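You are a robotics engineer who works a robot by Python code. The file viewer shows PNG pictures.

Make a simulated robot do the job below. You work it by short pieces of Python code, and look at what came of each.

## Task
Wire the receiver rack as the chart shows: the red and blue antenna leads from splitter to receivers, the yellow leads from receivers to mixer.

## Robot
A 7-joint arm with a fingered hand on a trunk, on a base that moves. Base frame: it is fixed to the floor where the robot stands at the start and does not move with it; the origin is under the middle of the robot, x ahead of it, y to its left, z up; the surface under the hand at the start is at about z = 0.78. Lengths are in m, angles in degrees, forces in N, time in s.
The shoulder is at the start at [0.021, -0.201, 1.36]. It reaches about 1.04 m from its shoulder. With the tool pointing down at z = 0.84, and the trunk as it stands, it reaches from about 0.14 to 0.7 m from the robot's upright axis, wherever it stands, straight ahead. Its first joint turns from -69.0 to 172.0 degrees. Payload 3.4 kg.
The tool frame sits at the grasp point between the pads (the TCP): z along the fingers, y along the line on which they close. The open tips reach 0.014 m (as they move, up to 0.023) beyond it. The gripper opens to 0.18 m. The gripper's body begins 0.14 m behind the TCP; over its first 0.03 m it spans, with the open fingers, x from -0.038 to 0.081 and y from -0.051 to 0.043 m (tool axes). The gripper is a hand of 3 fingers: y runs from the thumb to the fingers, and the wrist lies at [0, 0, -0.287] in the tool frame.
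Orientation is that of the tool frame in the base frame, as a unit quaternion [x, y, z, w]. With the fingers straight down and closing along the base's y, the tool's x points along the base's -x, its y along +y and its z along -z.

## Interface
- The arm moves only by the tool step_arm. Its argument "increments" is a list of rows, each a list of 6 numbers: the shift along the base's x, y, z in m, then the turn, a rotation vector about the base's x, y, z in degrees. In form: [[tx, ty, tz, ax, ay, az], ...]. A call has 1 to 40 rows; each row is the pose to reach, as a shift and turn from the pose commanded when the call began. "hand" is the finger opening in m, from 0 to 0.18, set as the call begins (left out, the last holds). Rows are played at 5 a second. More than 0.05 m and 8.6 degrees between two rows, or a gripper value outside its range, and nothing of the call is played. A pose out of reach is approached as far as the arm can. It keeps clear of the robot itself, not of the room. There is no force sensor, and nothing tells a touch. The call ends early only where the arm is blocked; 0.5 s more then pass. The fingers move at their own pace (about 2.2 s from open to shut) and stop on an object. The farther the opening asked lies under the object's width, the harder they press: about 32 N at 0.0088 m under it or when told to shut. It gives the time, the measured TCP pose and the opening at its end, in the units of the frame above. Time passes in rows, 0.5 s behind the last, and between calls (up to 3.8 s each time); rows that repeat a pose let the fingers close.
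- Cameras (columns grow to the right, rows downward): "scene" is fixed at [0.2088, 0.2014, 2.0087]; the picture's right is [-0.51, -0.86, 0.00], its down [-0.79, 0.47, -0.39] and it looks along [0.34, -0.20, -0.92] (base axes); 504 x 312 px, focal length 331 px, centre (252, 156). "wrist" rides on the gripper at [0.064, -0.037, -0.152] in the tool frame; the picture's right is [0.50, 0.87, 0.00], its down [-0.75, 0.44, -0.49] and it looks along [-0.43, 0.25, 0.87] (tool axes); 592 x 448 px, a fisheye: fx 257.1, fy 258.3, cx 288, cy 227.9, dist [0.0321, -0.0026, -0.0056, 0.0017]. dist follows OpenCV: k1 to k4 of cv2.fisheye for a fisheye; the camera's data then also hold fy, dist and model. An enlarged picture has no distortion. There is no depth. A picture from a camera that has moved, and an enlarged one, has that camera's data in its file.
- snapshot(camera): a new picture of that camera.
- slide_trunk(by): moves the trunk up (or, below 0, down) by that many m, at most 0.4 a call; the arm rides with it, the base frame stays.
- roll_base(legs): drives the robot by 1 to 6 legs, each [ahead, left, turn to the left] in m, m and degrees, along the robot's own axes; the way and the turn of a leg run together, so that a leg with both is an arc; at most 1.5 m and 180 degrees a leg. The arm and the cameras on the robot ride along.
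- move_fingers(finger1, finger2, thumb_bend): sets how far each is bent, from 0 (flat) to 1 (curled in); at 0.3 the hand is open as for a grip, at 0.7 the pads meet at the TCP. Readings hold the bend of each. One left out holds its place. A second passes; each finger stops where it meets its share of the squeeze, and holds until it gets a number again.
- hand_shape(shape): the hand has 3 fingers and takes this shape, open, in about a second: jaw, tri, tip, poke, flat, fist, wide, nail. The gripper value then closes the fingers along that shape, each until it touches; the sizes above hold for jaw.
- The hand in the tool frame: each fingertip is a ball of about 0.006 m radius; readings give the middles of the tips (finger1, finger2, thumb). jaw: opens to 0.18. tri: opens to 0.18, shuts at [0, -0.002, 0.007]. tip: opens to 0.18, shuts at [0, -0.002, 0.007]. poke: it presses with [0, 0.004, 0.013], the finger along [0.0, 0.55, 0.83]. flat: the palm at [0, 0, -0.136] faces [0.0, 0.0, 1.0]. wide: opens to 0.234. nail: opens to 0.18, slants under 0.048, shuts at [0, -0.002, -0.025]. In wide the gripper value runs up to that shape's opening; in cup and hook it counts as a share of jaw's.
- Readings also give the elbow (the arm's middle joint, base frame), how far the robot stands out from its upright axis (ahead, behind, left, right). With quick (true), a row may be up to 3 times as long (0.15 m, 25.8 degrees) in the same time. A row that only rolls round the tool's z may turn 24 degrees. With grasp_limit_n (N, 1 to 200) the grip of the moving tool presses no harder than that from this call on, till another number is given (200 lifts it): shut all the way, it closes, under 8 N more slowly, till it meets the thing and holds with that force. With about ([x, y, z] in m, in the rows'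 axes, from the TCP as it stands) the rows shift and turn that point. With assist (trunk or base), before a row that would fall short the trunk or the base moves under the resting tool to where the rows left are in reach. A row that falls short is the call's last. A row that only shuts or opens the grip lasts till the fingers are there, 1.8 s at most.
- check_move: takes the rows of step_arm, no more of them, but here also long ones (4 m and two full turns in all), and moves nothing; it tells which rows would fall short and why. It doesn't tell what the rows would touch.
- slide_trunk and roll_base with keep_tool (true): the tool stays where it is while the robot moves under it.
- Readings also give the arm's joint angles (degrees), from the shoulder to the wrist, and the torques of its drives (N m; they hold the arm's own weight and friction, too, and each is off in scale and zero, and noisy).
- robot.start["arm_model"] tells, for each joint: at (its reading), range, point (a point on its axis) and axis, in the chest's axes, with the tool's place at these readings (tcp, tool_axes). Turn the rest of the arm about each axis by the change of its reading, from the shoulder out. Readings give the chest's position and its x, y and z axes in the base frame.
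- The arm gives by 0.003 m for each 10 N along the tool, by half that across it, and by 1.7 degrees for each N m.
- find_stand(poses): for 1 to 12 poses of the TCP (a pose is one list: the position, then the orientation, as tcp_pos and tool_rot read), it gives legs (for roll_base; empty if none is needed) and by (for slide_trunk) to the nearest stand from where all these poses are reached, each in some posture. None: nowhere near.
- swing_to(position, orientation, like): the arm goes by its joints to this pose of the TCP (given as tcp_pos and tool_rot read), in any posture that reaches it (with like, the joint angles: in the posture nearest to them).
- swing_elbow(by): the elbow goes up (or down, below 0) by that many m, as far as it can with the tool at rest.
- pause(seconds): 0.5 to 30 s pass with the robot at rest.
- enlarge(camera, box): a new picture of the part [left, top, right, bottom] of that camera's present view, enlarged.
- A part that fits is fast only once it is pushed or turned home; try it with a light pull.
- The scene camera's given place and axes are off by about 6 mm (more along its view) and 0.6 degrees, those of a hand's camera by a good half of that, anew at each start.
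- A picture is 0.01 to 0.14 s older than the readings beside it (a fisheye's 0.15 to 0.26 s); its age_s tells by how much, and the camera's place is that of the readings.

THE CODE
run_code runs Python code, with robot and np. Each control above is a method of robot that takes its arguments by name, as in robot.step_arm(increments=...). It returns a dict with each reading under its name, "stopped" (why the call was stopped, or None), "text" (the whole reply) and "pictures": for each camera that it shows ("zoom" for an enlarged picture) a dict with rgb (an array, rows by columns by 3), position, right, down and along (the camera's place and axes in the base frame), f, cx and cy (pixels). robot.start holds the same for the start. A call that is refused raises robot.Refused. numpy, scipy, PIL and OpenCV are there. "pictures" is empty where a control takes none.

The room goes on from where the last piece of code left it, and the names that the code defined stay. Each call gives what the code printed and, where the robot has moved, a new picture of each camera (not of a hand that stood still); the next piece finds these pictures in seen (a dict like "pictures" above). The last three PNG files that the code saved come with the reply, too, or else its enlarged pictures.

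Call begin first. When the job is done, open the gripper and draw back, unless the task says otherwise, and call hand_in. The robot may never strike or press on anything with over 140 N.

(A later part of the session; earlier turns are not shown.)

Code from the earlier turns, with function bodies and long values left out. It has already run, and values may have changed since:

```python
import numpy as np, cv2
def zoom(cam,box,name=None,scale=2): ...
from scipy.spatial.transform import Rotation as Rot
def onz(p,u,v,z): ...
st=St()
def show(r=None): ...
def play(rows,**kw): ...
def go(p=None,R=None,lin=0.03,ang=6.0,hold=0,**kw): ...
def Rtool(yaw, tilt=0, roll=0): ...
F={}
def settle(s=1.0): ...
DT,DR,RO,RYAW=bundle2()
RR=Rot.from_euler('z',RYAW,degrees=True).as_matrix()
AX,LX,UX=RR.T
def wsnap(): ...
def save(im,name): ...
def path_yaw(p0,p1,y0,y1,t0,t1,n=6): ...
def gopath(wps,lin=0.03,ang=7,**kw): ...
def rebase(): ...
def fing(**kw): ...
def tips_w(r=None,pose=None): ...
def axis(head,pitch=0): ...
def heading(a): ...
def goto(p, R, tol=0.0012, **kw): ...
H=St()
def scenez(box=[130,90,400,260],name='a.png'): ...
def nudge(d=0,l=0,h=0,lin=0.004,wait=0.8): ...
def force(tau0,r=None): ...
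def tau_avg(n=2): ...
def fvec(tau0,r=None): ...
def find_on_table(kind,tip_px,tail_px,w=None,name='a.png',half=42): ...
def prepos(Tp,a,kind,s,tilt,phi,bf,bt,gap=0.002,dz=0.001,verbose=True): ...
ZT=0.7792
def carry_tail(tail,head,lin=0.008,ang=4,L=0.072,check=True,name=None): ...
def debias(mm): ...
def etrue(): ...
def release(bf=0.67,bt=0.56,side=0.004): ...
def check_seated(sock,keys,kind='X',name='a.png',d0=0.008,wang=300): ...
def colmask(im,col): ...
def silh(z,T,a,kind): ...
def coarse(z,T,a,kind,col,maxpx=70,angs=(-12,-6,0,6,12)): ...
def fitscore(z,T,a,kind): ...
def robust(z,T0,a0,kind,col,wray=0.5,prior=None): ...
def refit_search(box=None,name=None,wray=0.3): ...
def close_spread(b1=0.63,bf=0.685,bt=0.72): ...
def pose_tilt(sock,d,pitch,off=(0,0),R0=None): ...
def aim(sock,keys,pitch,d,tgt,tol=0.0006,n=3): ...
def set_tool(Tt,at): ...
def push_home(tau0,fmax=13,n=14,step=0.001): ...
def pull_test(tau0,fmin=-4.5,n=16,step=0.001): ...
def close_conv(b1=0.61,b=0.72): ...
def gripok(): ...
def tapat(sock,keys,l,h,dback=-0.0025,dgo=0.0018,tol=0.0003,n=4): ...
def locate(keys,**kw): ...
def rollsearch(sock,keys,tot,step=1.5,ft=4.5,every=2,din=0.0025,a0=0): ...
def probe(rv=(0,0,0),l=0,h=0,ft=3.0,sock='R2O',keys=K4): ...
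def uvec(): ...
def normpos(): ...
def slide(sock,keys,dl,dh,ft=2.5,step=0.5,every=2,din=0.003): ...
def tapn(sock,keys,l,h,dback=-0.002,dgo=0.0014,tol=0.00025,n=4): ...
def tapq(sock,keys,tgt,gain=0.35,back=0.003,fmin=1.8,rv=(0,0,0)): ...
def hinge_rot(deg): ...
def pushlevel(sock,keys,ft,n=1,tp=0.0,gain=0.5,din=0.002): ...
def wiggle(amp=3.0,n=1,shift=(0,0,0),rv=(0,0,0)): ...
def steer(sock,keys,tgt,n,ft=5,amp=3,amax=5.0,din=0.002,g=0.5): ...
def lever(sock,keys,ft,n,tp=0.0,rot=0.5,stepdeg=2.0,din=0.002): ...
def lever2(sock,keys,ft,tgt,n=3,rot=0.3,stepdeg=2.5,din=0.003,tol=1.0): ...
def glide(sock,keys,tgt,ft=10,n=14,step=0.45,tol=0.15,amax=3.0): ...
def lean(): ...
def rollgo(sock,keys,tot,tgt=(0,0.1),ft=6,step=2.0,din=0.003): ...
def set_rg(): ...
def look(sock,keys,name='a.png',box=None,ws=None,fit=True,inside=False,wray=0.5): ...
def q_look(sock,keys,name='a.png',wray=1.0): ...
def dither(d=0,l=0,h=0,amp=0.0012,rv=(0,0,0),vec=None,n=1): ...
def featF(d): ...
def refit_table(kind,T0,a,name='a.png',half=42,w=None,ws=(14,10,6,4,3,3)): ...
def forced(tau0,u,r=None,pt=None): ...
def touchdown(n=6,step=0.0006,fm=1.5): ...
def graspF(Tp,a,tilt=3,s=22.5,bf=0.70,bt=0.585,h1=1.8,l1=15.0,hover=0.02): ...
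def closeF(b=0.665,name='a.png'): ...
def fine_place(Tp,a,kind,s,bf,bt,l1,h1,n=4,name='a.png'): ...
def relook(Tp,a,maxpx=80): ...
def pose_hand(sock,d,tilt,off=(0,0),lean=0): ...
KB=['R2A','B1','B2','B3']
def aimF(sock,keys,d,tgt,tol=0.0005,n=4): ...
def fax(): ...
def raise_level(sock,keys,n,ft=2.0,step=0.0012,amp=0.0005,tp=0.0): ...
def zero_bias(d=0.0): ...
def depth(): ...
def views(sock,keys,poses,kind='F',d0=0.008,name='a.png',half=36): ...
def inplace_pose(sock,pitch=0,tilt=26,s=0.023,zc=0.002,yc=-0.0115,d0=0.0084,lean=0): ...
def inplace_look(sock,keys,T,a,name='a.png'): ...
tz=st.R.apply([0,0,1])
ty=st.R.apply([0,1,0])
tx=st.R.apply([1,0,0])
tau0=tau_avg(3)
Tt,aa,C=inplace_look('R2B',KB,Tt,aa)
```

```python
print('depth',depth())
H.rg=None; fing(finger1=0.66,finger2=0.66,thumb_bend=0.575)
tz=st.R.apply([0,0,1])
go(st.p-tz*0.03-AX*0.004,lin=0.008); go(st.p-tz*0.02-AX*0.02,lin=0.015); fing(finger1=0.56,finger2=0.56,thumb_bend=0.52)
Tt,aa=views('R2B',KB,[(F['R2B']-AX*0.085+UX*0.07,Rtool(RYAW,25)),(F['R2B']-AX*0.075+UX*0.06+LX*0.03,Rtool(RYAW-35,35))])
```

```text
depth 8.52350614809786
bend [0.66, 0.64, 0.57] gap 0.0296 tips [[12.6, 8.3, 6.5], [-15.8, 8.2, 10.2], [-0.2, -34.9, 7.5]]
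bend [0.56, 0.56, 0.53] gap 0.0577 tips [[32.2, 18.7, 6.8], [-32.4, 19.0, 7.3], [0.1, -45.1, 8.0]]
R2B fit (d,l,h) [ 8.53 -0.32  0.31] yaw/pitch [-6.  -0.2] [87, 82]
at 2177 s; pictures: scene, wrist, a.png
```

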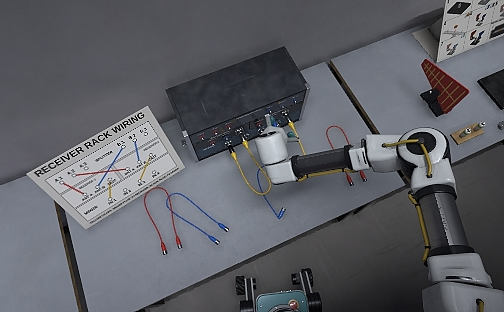

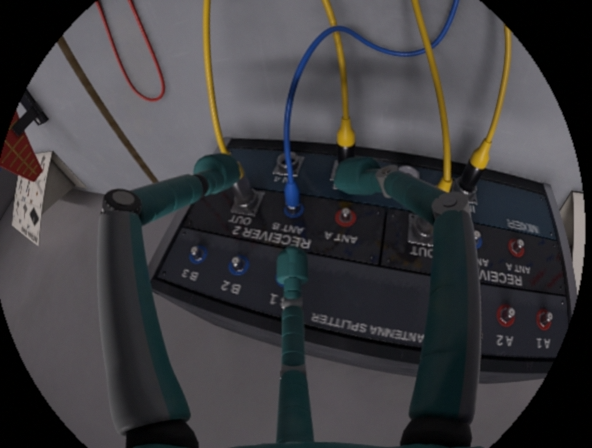

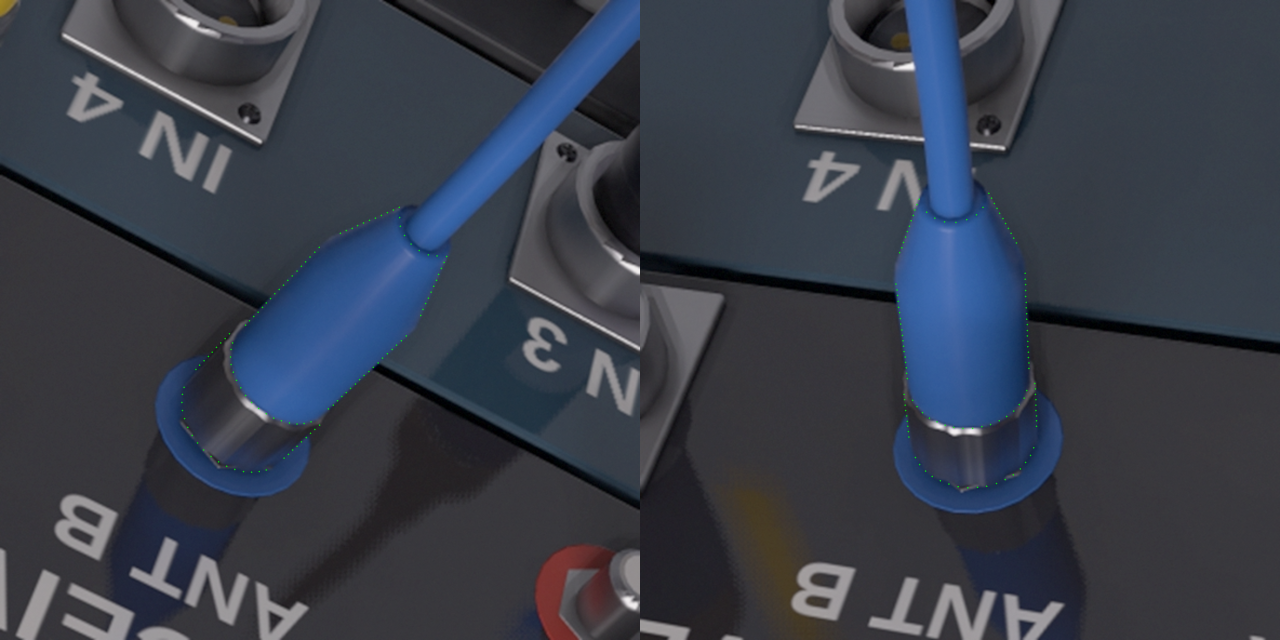

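```python
p,R,T,a=inplace_pose('R2B',0,yc=-0.019,zc=0.004,s=0.024)
tz=R.apply([0,0,1]); ty=R.apply([0,1,0])
go(p-tz*0.05-AX*0.02,R,lin=0.012,ang=5)
fing(finger1=0.69,finger2=0.69,thumb_bend=0.56)
go(p-tz*0.022,R,lin=0.008); goto(p,R,lin=0.005); rebase()
Tt,aa,C=inplace_look('R2B',KB,Tt,aa)
for i in range(7):
    nudge(l=-0.0012 if i<2 else -0.0008); Tt,aa,C=inplace_look('R2B',KB,Tt,aa)
    if np.degrees((RR.T@aa)[1])>-1.2: break
print(st.r['fingertips'])
```

```text
bend [0.69, 0.69, 0.56] gap 0.0286 tips [[8.4, 4.5, 7.4], [-7.5, 3.4, 6.9], [-0.1, -38.4, 8.6]]
  e [ 8.19 -0.48  0.51] y/p [-6.1 -0.4] axis at tool x=0: y,z [-15.5   4.1] s 23.8 sc 75
  e [ 8.03 -0.57  0.53] y/p [-6.1 -0.5] axis at tool x=0: y,z [-14.3   3.8] s 23.7 sc 80
  e [ 8.  -0.5  0.6] y/p [-6.1 -0.4] axis at tool x=0: y,z [-13.7   3.5] s 23.6 sc 81
  e [ 7.95 -0.52  0.62] y/p [-6.1 -0.5] axis at tool x=0: y,z [-12.7   3.8] s 23.4 sc 67
  e [ 8.01 -0.46  0.65] y/p [-6.  -0.5] axis at tool x=0: y,z [-11.8   3.5] s 23.8 sc 64
  e [ 7.88 -0.46  0.71] y/p [-6.  -0.6] axis at tool x=0: y,z [-12.    3.4] s 23.8 sc 70
  e [ 8.57 -0.42  0.2 ] y/p [-6.3 -0.2] axis at tool x=0: y,z [-10.3   3.6] s 24.5 sc 49
  e [ 8.67 -0.34  0.22] y/p [-6.1 -0.2] axis at tool x=0: y,z [-9.5  4.4] s 24.1 sc 51
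[[0.0084, 0.0045, 0.0074], [-0.0066, 0.004, 0.0081], [-0.0001, -0.0384, 0.0086]]
at 2194 s; pictures: scene, wrist, a.png
```

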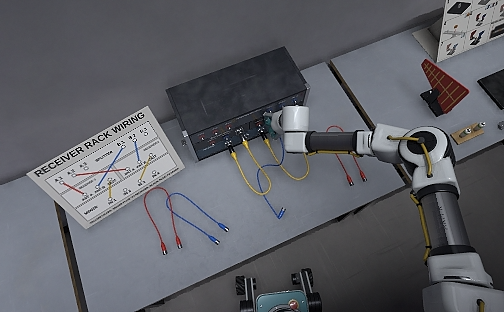

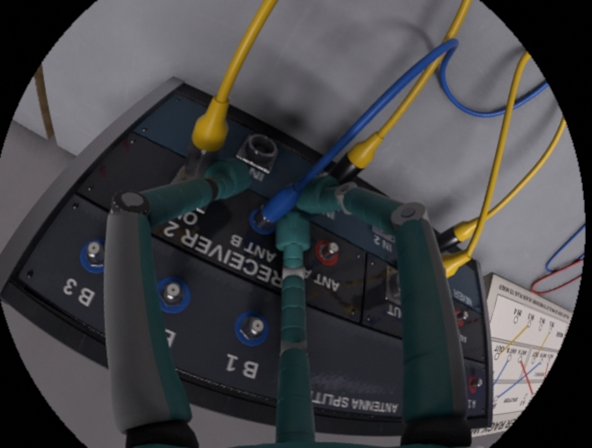

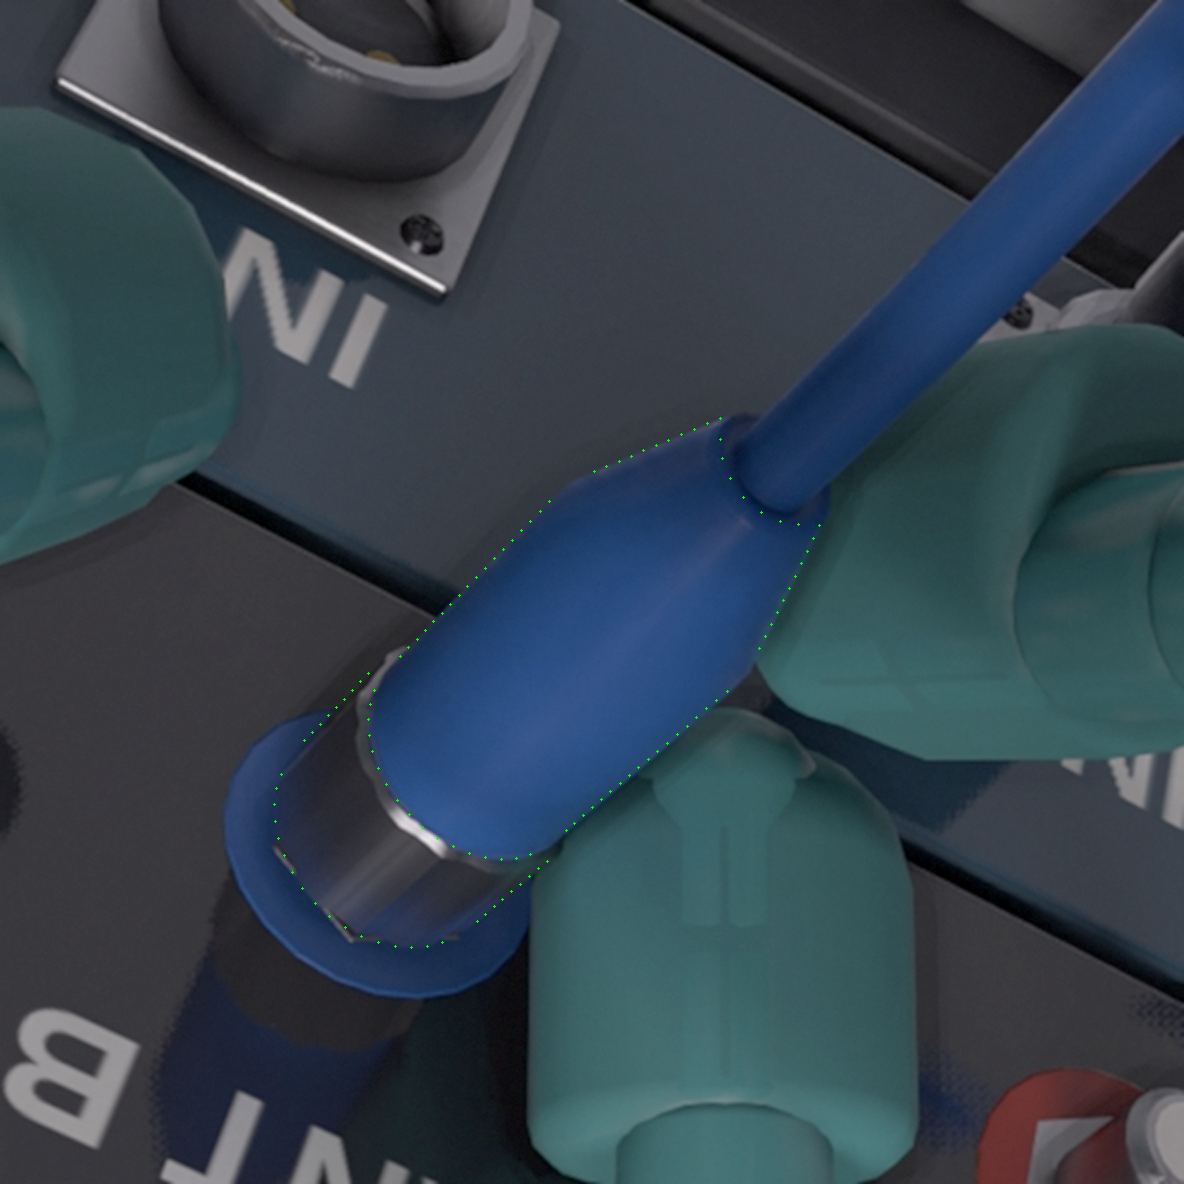

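```python
tau0=tau_avg(3)
for i in range(8):
    nudge(l=-0.0007); Tt,aa,C=inplace_look('R2B',KB,Tt,aa); print('    ',fvec(tau0).round(1))
    if np.degrees((RR.T@aa)[1])>-1.5 or abs(fvec(tau0)[1])>7: break
print(st.r['fingertips'])
```

```text
e [ 8.77 -0.34  0.12] y/p [-6.1 -0.1] axis at tool x=0: y,z [-8.6  4. ] s 24.5 sc 53
     [-0.1 -0.  -0.1]
  e [ 8.78 -0.45  0.14] y/p [-6.2 -0. ] axis at tool x=0: y,z [-7.7  3.6] s 24.7 sc 50
     [ 0.1 -0.2 -0. ]
  e [ 8.83 -0.44  0.13] y/p [-6.2  0. ] axis at tool x=0: y,z [-7.8  3.7] s 24.7 sc 53
     [ 0.2 -0.  -0. ]
  e [ 8.72 -0.4   0.12] y/p [-6.1 -0.1] axis at tool x=0: y,z [-7.4  4.2] s 24.5 sc 50
     [ 0.5 -1.1  0.6]
  e [ 8.63 -0.43  0.21] y/p [-3.8  0.4] axis at tool x=0: y,z [-7.7  4.5] s 24.2 sc 45
     [ 2.1 -0.5  0.3]
  e [ 8.29 -0.25  0.59] y/p [-0.8  1. ] axis at tool x=0: y,z [-6.8  3.7] s 25.4 sc 64
     [ 1.9 -1.2 -1.5]
[[0.0084, 0.0045, 0.0074], [-0.0095, 0.0057, 0.0079], [-0.0001, -0.0384, 0.0086]]
at 2204 s; pictures: scene, wrist, a.png
```

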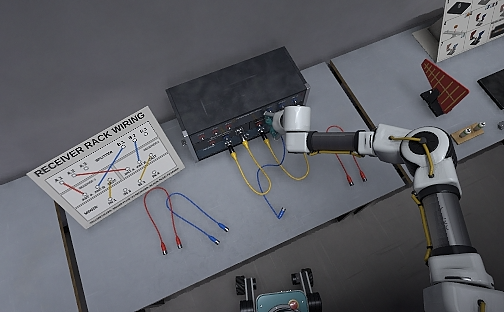

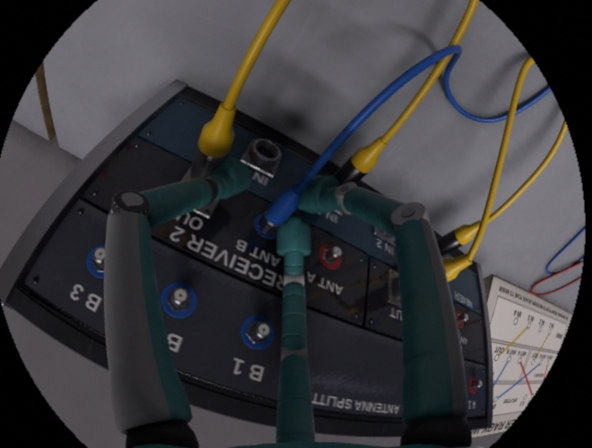

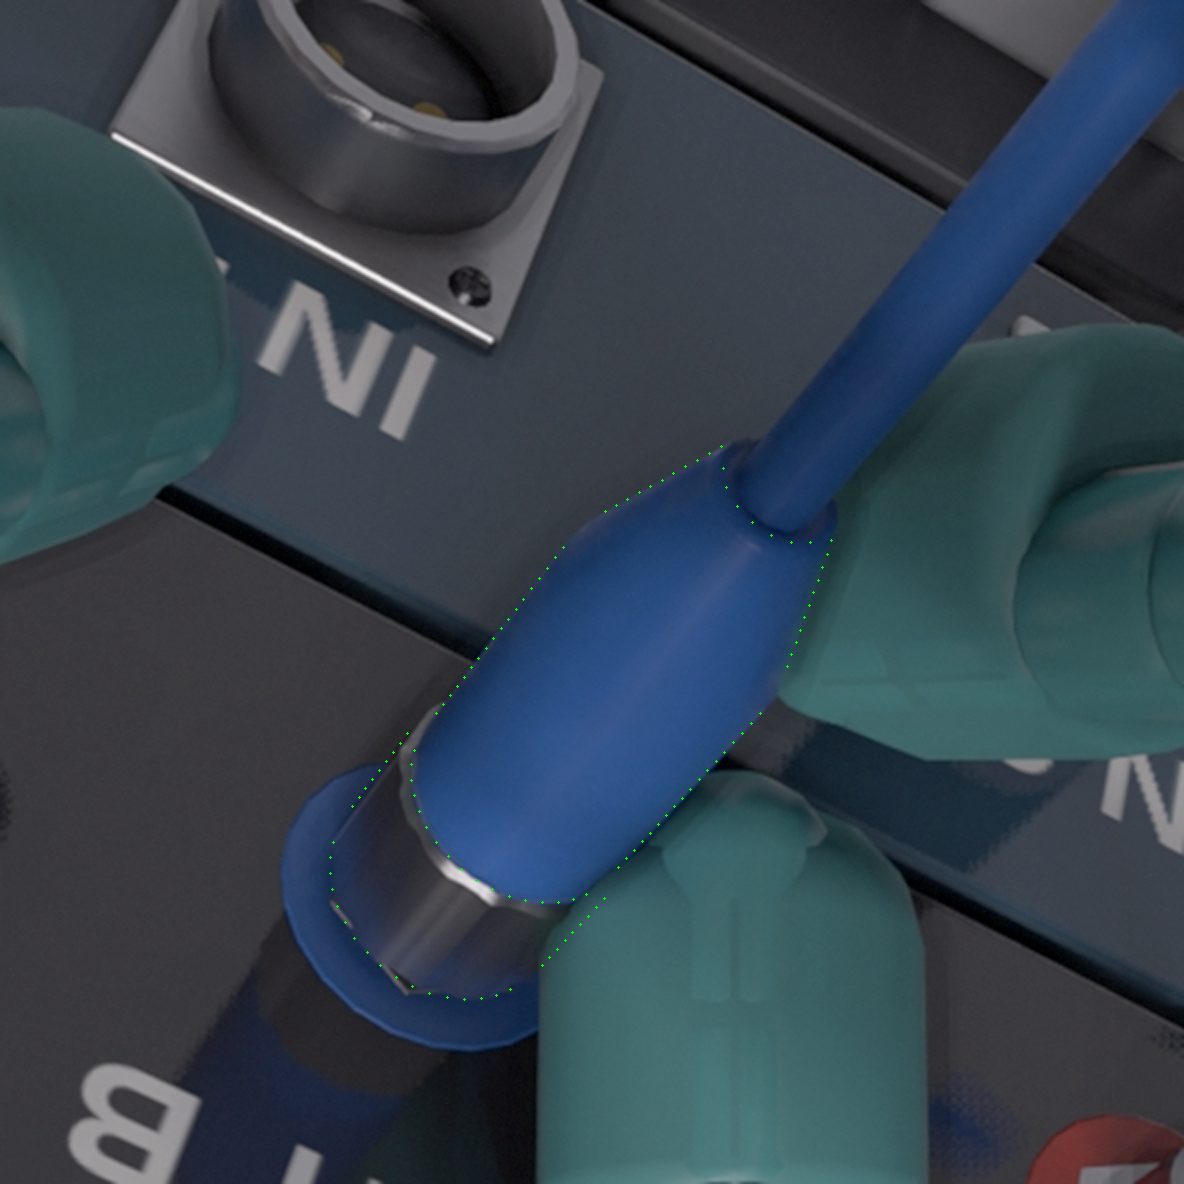

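```python
nudge(l=0.008); Tt,aa,C=inplace_look('R2B',KB,Tt,aa,name=None)
tz=st.R.apply([0,0,1])
go(st.p-tz*0.03-AX*0.004,lin=0.008); go(st.p-tz*0.03-AX*0.03,lin=0.015)
fing(finger1=0.56,finger2=0.56,thumb_bend=0.52)
for i in range(4): print(settle(0.5)['fingertips'])
wp=path_yaw(st.p,[0.40,-0.01,0.95],RYAW,-50,26,3,n=5)
r=gopath(wp); settle(1); rebase(); show()
for i in range(3): print(settle(0.5)['fingertips'])
```

```text
e [ 8.2  -0.01  0.55] y/p [0.2 0.9] axis at tool x=0: y,z [-15.2   5.6] s 23.2 sc 70
bend [0.56, 0.56, 0.53] gap 0.058 tips [[32.9, 19.3, 8.1], [-33.7, 18.4, 8.6], [-0.1, -45.9, 8.3]]
[[0.0329, 0.0193, 0.0081], [-0.0337, 0.0184, 0.0086], [-0.0001, -0.0459, 0.0083]]
[[0.0329, 0.0193, 0.0081], [-0.0337, 0.0184, 0.0086], [-0.0001, -0.0459, 0.0083]]
[[0.0329, 0.0193, 0.0081], [-0.0337, 0.0184, 0.0086], [-0.0001, -0.0459, 0.0083]]
[[0.0329, 0.0193, 0.0081], [-0.0337, 0.0184, 0.0086], [-0.0001, -0.0459, 0.0083]]
t 2214.8 pos [ 0.4021 -0.0094  0.9492] dp [ 0.2474 -0.3488  0.0595] drot [-0.01  0.    0.02] gap 0.0582 stop None 
  q [85.0, 23.5, -114.6, 122.9, 68.5, -72.5, 39.4] tau [18.67, -0.52, 6.79, 2.65, -0.86, -0.01, 0.08]
[[0.0329, 0.0193, 0.0081], [-0.0337, 0.0184, 0.0086], [-0.0001, -0.0459, 0.0083]]
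[[0.0329, 0.0193, 0.0081], [-0.0337, 0.0184, 0.0086], [-0.0001, -0.0459, 0.0083]]
[[0.0329, 0.0193, 0.0081], [-0.0337, 0.0184, 0.0086], [-0.0001, -0.0459, 0.0083]]
at 2216 s; pictures: scene, wrist, 7828_zoom.png, 7829_zoom.png, 7830_zoom.png
```

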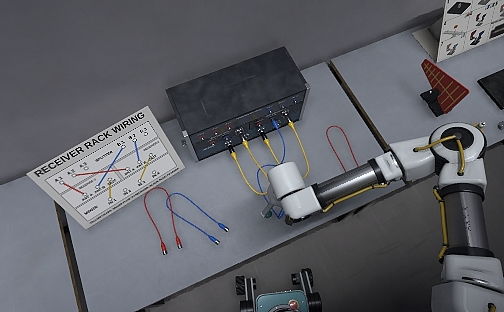

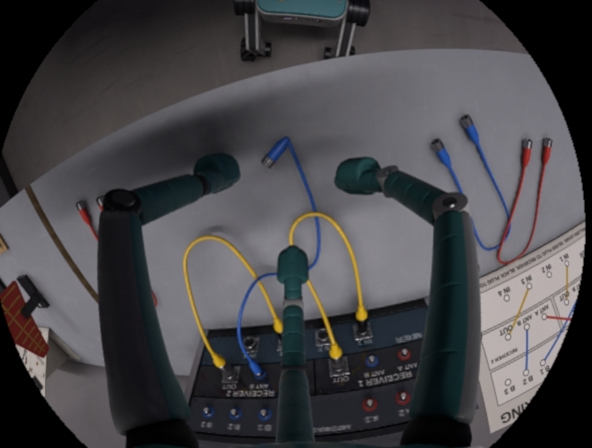

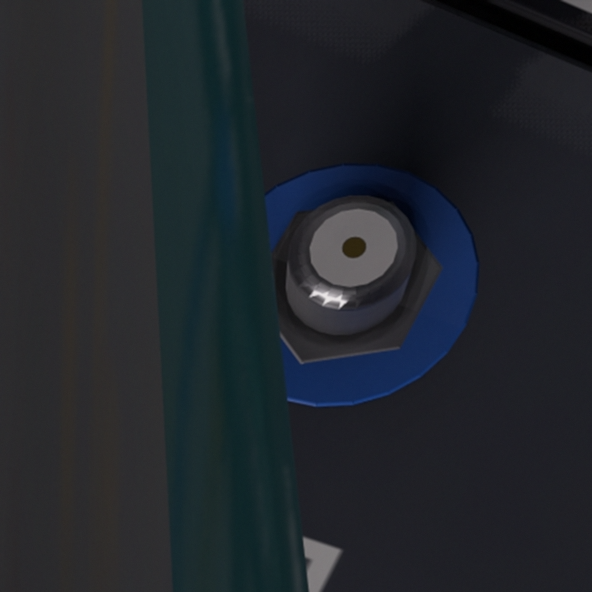

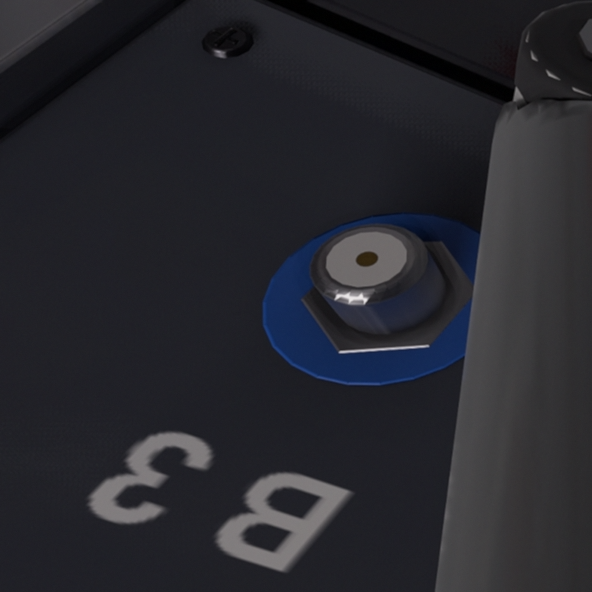

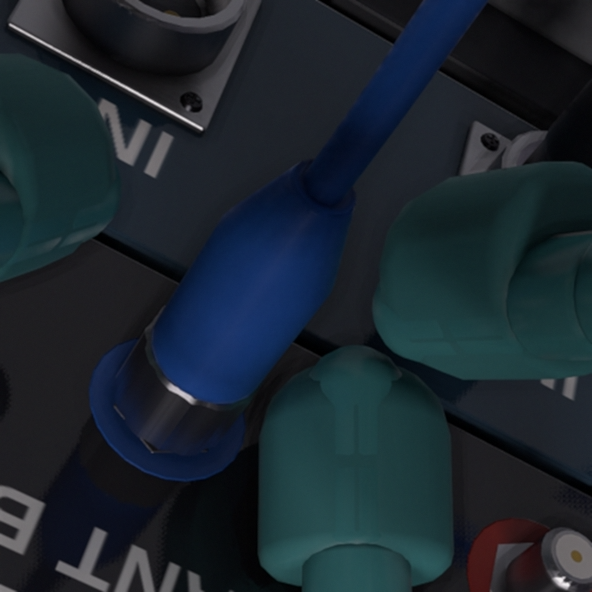

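```python
H.col='b'; H.rg=None; BOXH=[236,146,336,246]
w=wsnap(); Tp,a=find_on_table('F',(266,164),(287,139),w,'a.png',half=50); print(Tp,heading(a))
for px in [(296,160),(305,188),(313,208),(318,235),(316,260),(280,273),(250,290)]: print(onz(w,*px,ZT+0.003).round(3))
```

```text
fit tip [ 0.4079 -0.0488  0.7861] head -59.8 pitch 0.4 n 106 med 0.54 sd [0.16 0.14 0.46 0.11 0.4 ]
[ 0.4079 -0.0488  0.7861] -59.75275141876678
[ 0.416 -0.012  0.782]
[ 0.456 -0.013  0.782]
[ 0.487 -0.012  0.782]
[ 0.531 -0.018  0.782]
[ 0.575 -0.034  0.782]
[ 0.581 -0.097  0.782]
[ 0.602 -0.161  0.782]
at 2216 s; pictures: a.png
```

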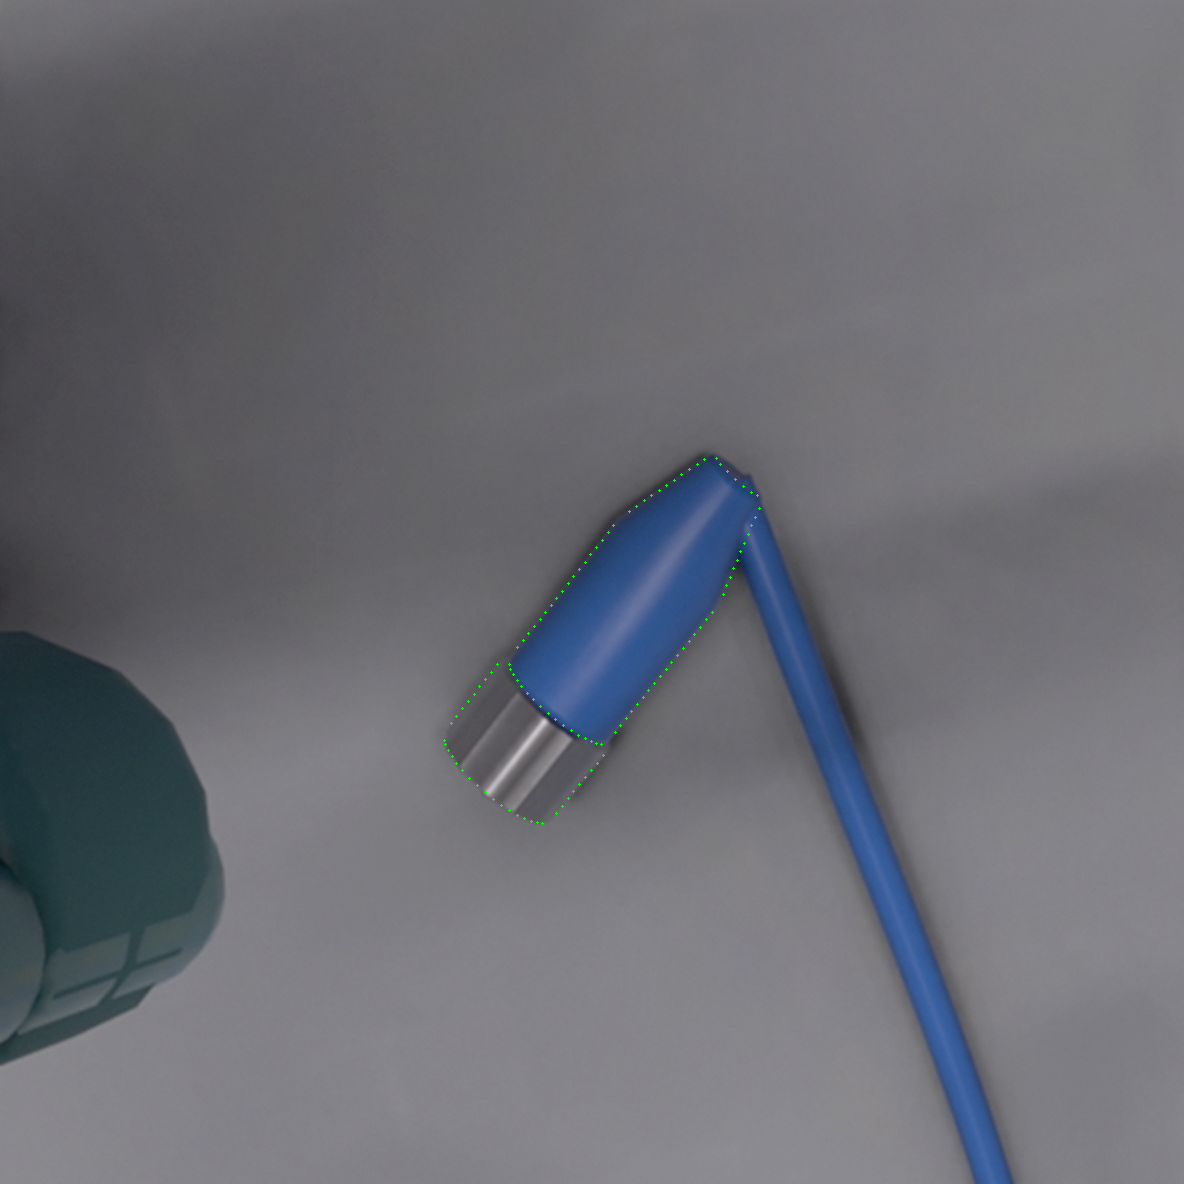

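```python
pg,Rg=prepos(Tp,a,'F',0.011,3,0,0.70,0.585,gap=0.003)
goto(pg+[0,0,0.06],Rg,lin=0.02)
fing(finger1=0.70,finger2=0.70,thumb_bend=0.585)
for i in range(3): print(settle(0.5)['fingertips'])
Tp,a=graspF(Tp,a,s=11,h1=2.3)
```

```text
bend [0.7, 0.7, 0.58] gap 0.0222 tips [[6.1, 2.6, 7.1], [-5.9, 3.8, 6.1], [0.3, -33.2, 7.8]]
[[0.0061, 0.0026, 0.0071], [-0.0054, 0.0036, 0.0084], [0.0003, -0.0332, 0.0078]]
[[0.0061, 0.0026, 0.0071], [-0.0054, 0.0036, 0.0084], [0.0003, -0.0332, 0.0078]]
[[0.0061, 0.0026, 0.0071], [-0.0054, 0.0036, 0.0084], [0.0003, -0.0332, 0.0078]]
fit tip [ 0.4068 -0.0502  0.7858] head -59.5 pitch -0.2 n 108 med 0.27 sd [0.09 0.08 0.22 0.05 0.22]
  tips (s,l,h) [[16.9, 15.8, 8.4], [5.7, 15.7, 9.1], [11.6, -20.4, 8.9]] head -59.4 dyaw 0.4 z 0.7860 sc 79
  tips (s,l,h) [[16.8, 13.8, 2.5], [5.6, 13.7, 3.2], [11.4, -22.3, 3.0]] head -59.5 dyaw 0.3 z 0.7855 sc 47
  tips (s,l,h) [[16.3, 14.6, 3.1], [5.1, 14.6, 3.7], [10.9, -21.5, 3.5]] head -59.3 dyaw 0.4 z 0.7858 sc 57
  tips (s,l,h) [[16.8, 15.7, 2.4], [5.6, 15.6, 3.1], [11.4, -20.5, 2.9]] head -59.4 dyaw 0.4 z 0.7857 sc 63
[[0.0058, 0.0045, 0.0062], [-0.0054, 0.0036, 0.0084], [0.0003, -0.0332, 0.0078]] [9.1545 7.6245 7.9903]
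at 2229 s; pictures: scene, wrist, a.png
```

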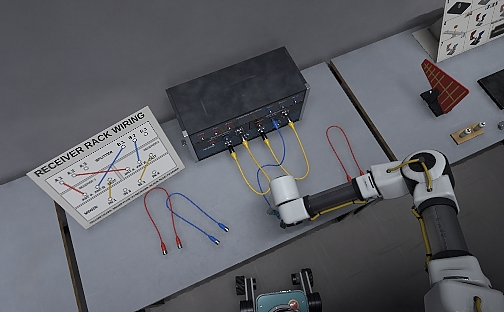

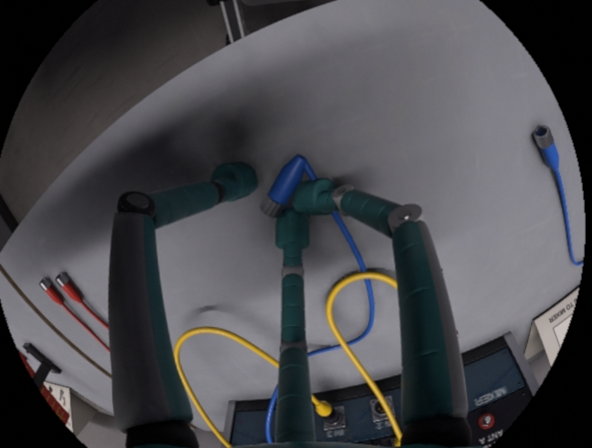

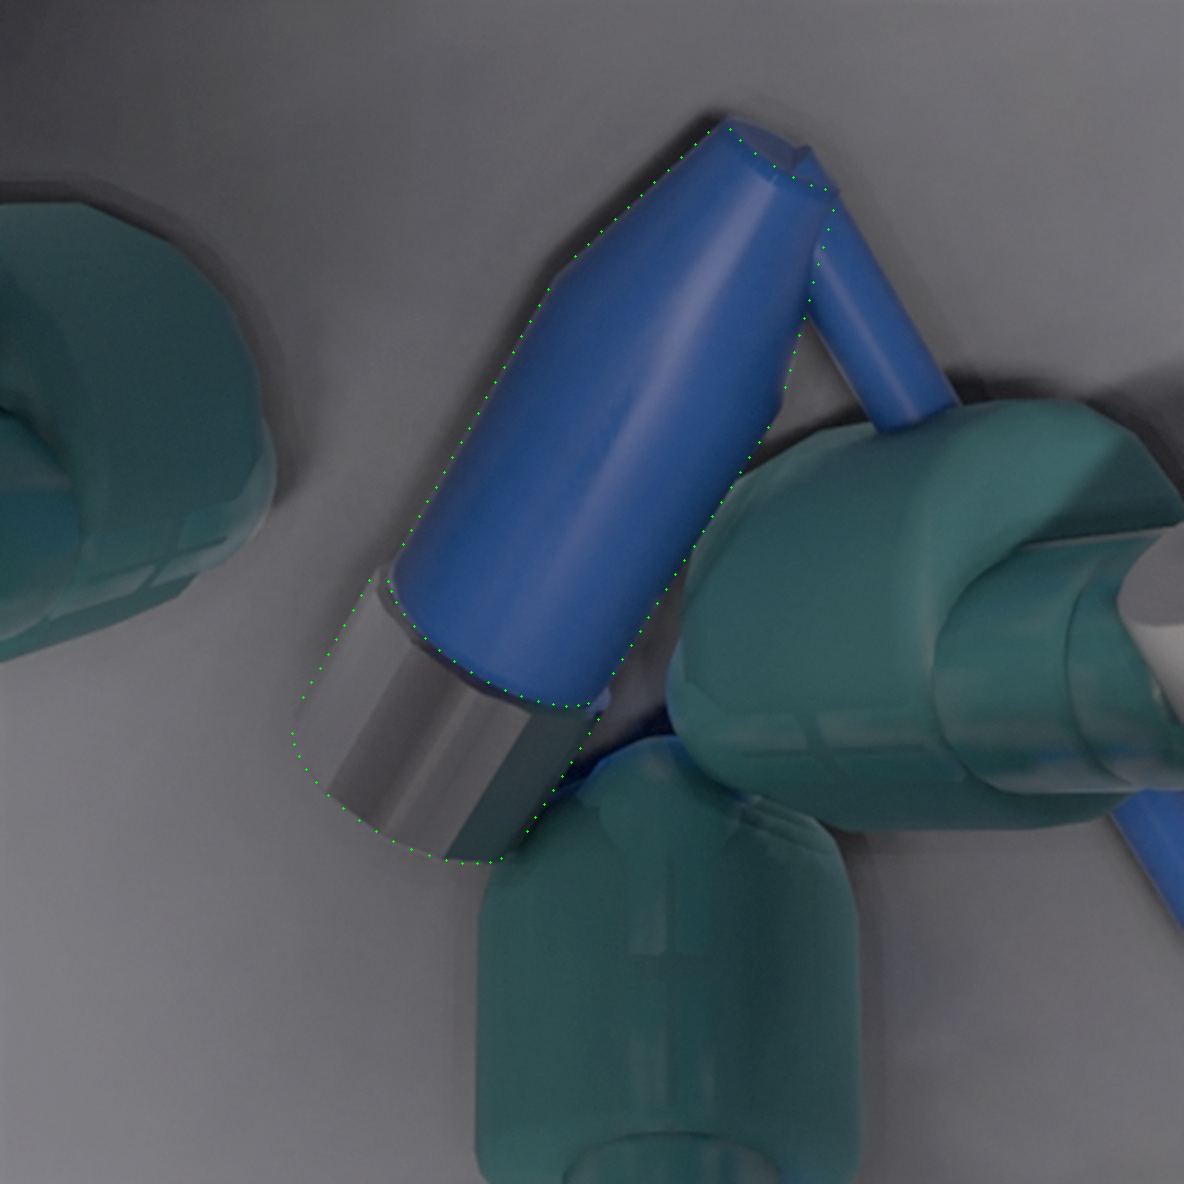

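```python
tail=Tp-a*0.044; p0,R0=st.p.copy(),st.R
wps=[]
for k in range(1,11):
    dR=Rot.from_euler('z',-4*k,degrees=True); wps.append((tail+dR.apply(p0-tail),dR*R0))
play([w_ for w_ in wps for _ in range(2)]); settle(1.0)
dR=Rot.from_euler('z',-37,degrees=True)
res=relook(tail+dR.apply(Tp-tail),dR.apply(a)); print(res)
save(zoom('wrist',BOXH)['rgb'],'a.png')
```

```text
(array([ 0.3777, -0.0548,  0.7842]), array([-0.0131, -0.9998,  0.014 ]))
at 2235 s; pictures: scene, wrist, a.png
```

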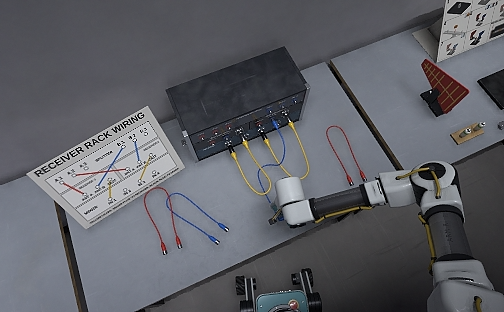

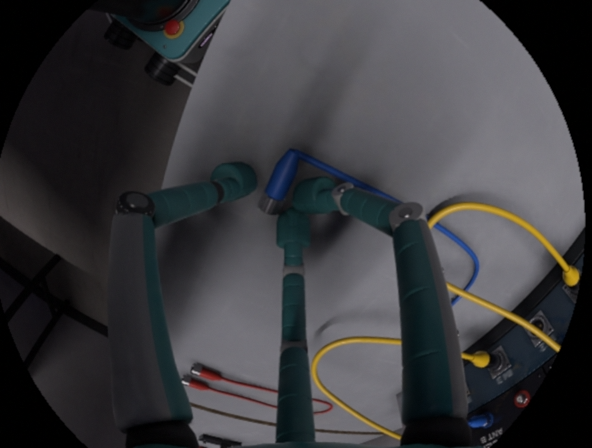

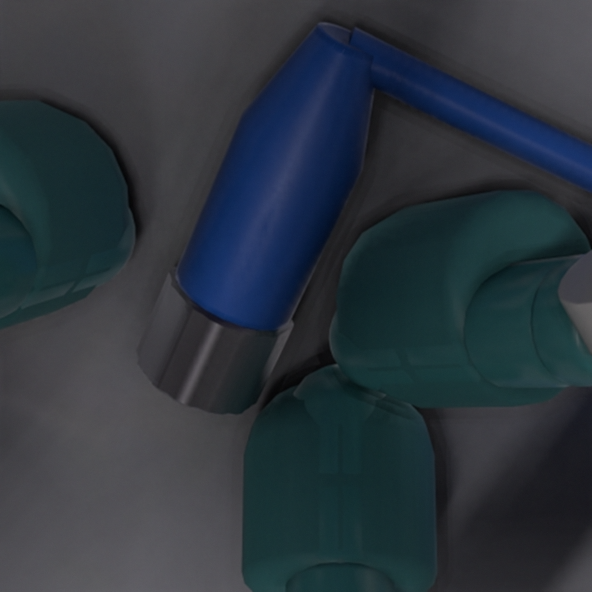

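```python
Tp,a=res; Tp[2]=ZT+0.0066; a=axis(heading(a))
goto(st.p+[0,0,0.005],st.R,lin=0.003)
Tp,a=fine_place(Tp,a,'F',22.5,0.70,0.585,15.0,1.8,n=5); print(st.r['fingertips'],(tips_w()[:,2]-ZT)*1000)
```

```text
tips (s,l,h) [[13.5, 19.7, 6.6], [2.3, 18.5, 7.2], [11.7, -16.8, 6.9]] head -93.6 dyaw 6.0 z 0.7856 sc 91
  tips (s,l,h) [[27.1, 14.4, 0.7], [15.8, 14.4, 1.3], [21.6, -21.7, 0.9]] head -93.5 dyaw 0.3 z 0.7855 sc 48
  tips (s,l,h) [[28.2, 15.8, 2.4], [16.9, 15.7, 3.0], [22.7, -20.4, 2.7]] head -93.5 dyaw 0.2 z 0.7852 sc 57
  tips (s,l,h) [[28.0, 14.4, 2.5], [16.8, 14.4, 3.1], [22.6, -21.7, 2.9]] head -93.5 dyaw 0.3 z 0.7855 sc 54
  tips (s,l,h) [[27.9, 15.4, 1.6], [16.7, 15.4, 2.2], [22.4, -20.7, 1.9]] head -93.5 dyaw 0.3 z 0.7852 sc 61
[[0.006, 0.003, 0.0075], [-0.0058, 0.0027, 0.0075], [0.0002, -0.0343, 0.0068]] [8.2006 8.8023 9.2375]
at 2244 s; pictures: scene, wrist, a.png
```

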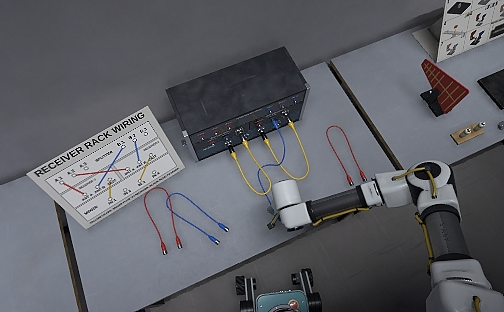

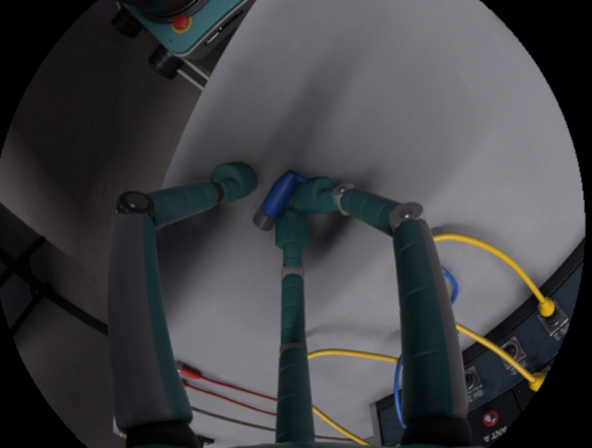

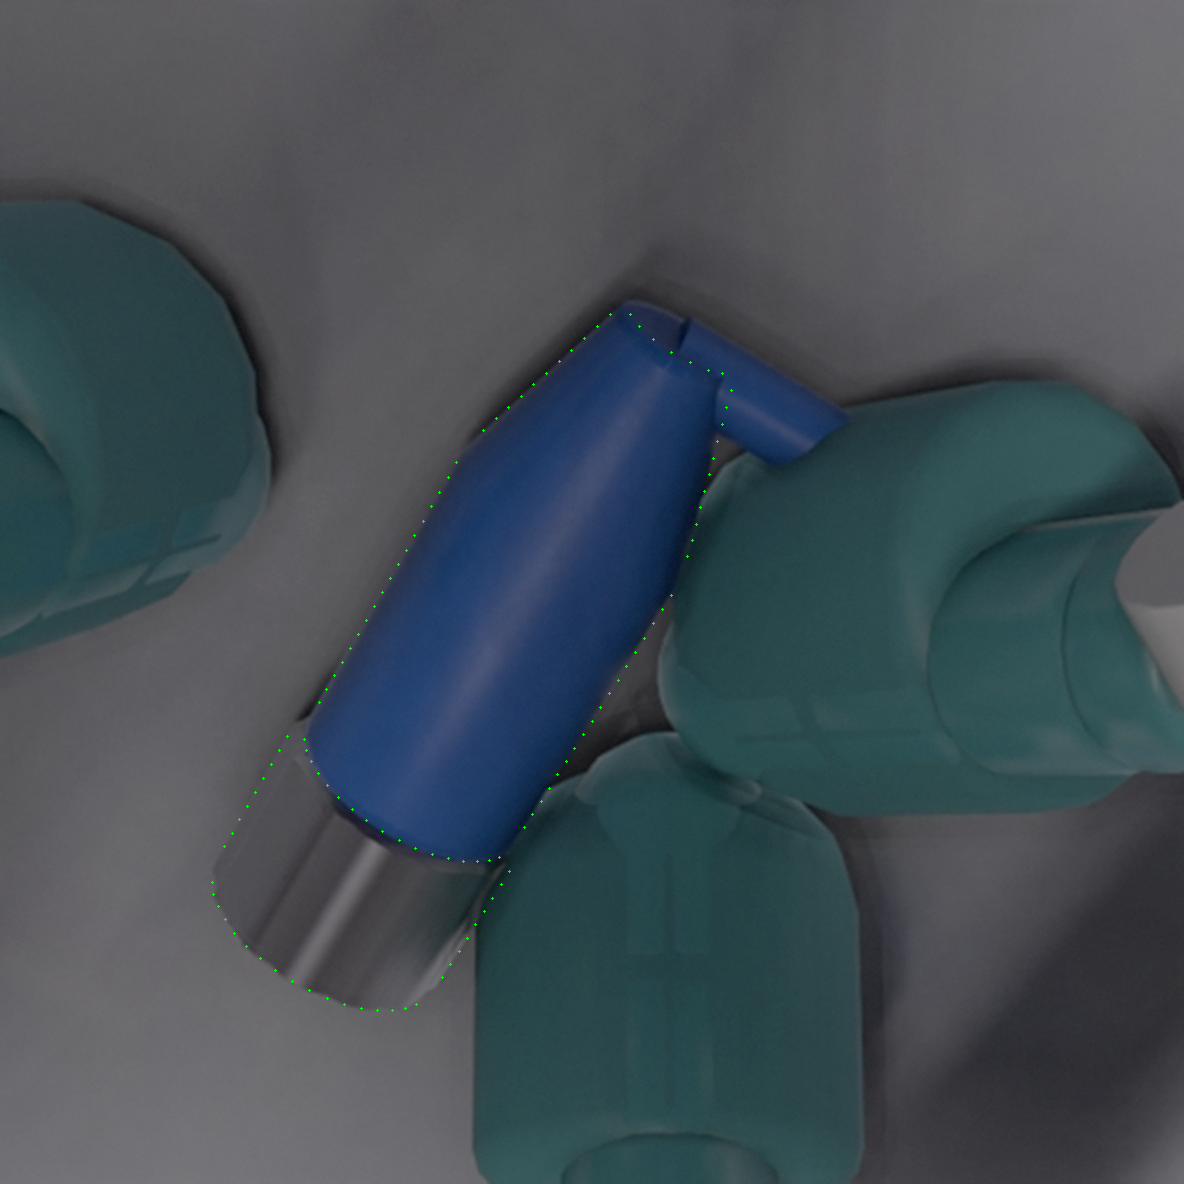

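```python
closeF(0.65)
for i in range(3): print(settle(0.5)['fingertips'])
```

```text
bend [0.7, 0.7, 0.61] gap 0.015 tips [[6.0, 3.0, 7.5], [-5.8, 2.7, 7.5], [0.3, -27.7, 7.2]]
bend [0.7, 0.69, 0.64] gap 0.0082 tips [[4.9, 4.3, 8.2], [-6.6, 3.3, 9.6], [0.1, -17.4, 6.5]]
[0.69, 0.69, 0.66] [[0.0067, 0.0054, 0.0082], [-0.0059, 0.0047, 0.0085], [-0.0003, -0.0177, 0.007]]
  score 49 in tool: tip [-22.1  -6.5  12. ] axis [-0.997  0.026  0.068] moved [0.1 5.6 1.7] turned 1.4
  height 12.9 head -92.3 pitch -0.9 z at grip 10.5
[[0.0067, 0.0054, 0.0082], [-0.0059, 0.0047, 0.0085], [-0.0003, -0.0177, 0.007]]
[[0.0067, 0.0054, 0.0082], [-0.0059, 0.0047, 0.0085], [-0.0003, -0.0177, 0.007]]
[[0.0067, 0.0054, 0.0082], [-0.0059, 0.0047, 0.0085], [-0.0003, -0.0177, 0.007]]
at 2250 s; pictures: scene, wrist, a.png
```

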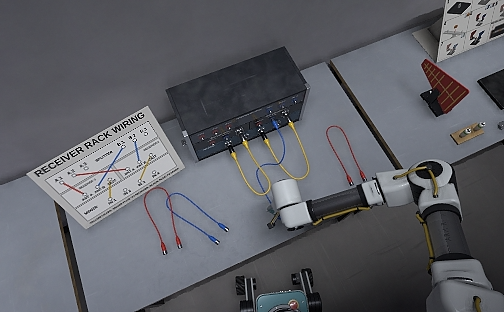

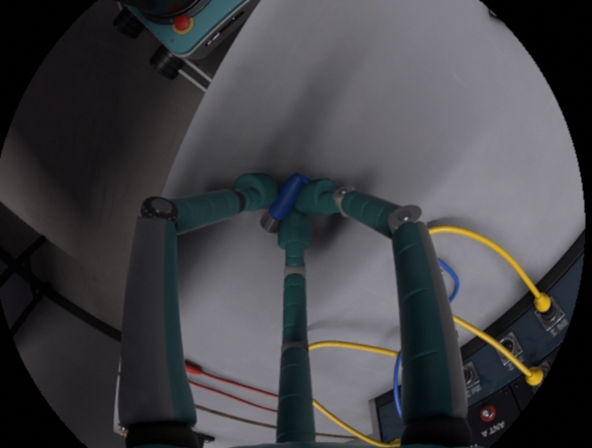

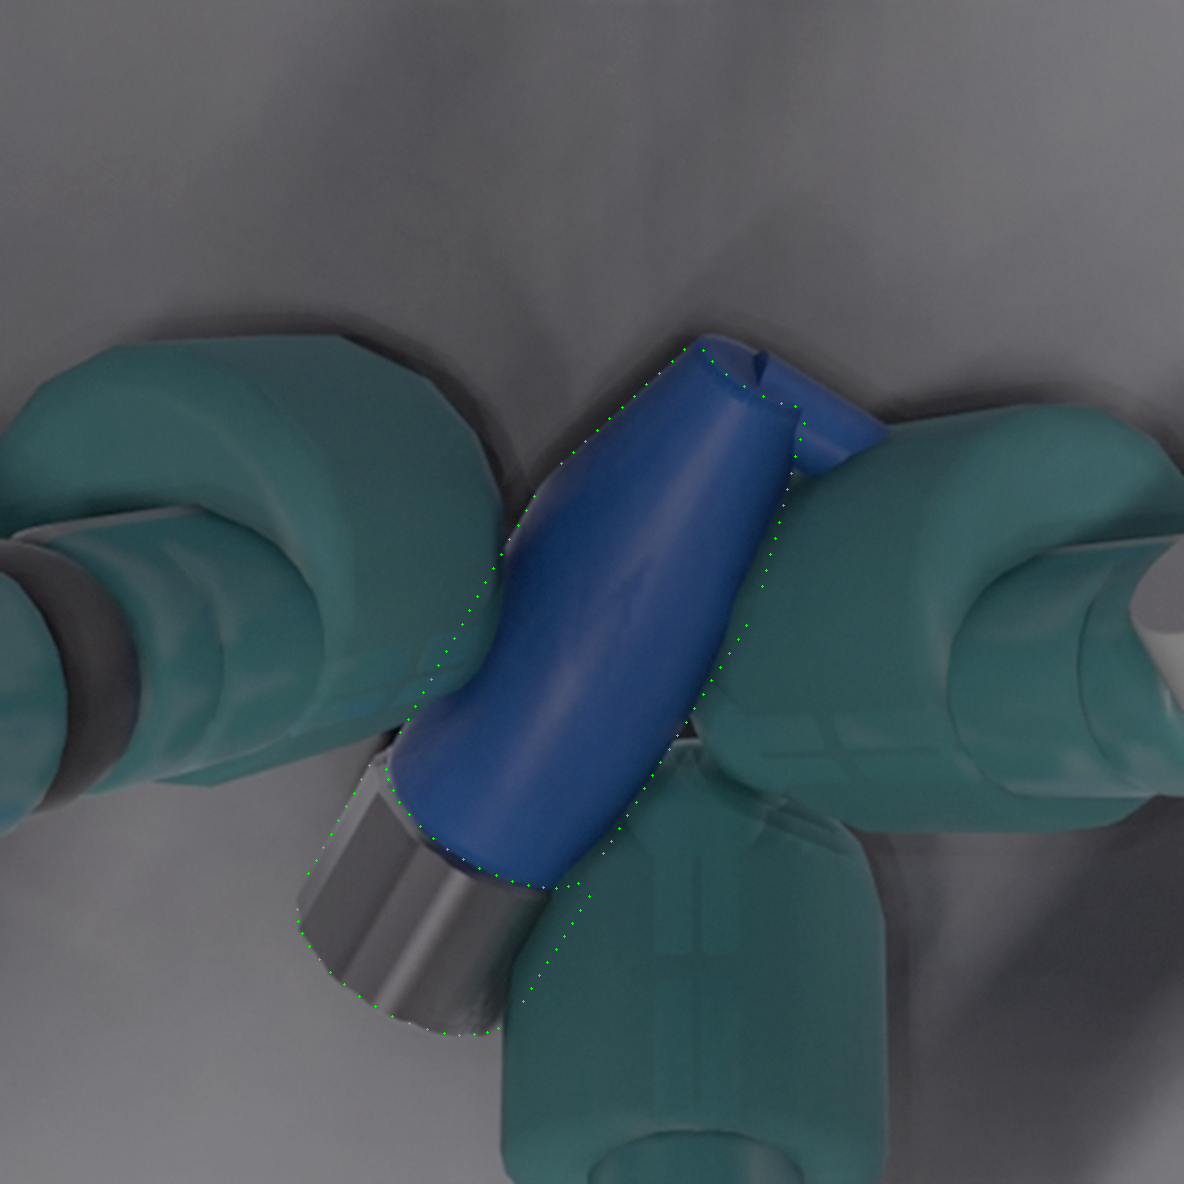

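```python
ok=carry_tail([0.375,-0.075,ZT+0.028],-88,L=0.044,lin=0.006)
if ok: ok=carry_tail([0.385,-0.13,ZT+0.085],-60,L=0.044,lin=0.008,name='a.png')
print(ok); scenez([190,100,420,240],'c.png')
```

```text
score 46 in tool: tip [-22.4  -6.3  12.4] axis [-0.998  0.023  0.06 ] moved [-0.3  0.1  0.4] turned 0.5
  bend [0.69, 0.69, 0.66] 0.0088 q [  70.   31. -116.  111.   56.  -68.   67.]
  score 59 in tool: tip [-22.6  -6.4  12.7] axis [-0.999  0.015  0.052] moved [-0.2 -0.1  0.2] turned 0.7
  bend [0.69, 0.69, 0.66] 0.0088 q [  80.   36. -118.  115.   62.  -65.   34.]
True
at 2256 s; pictures: scene, wrist, a.png, c.png
```

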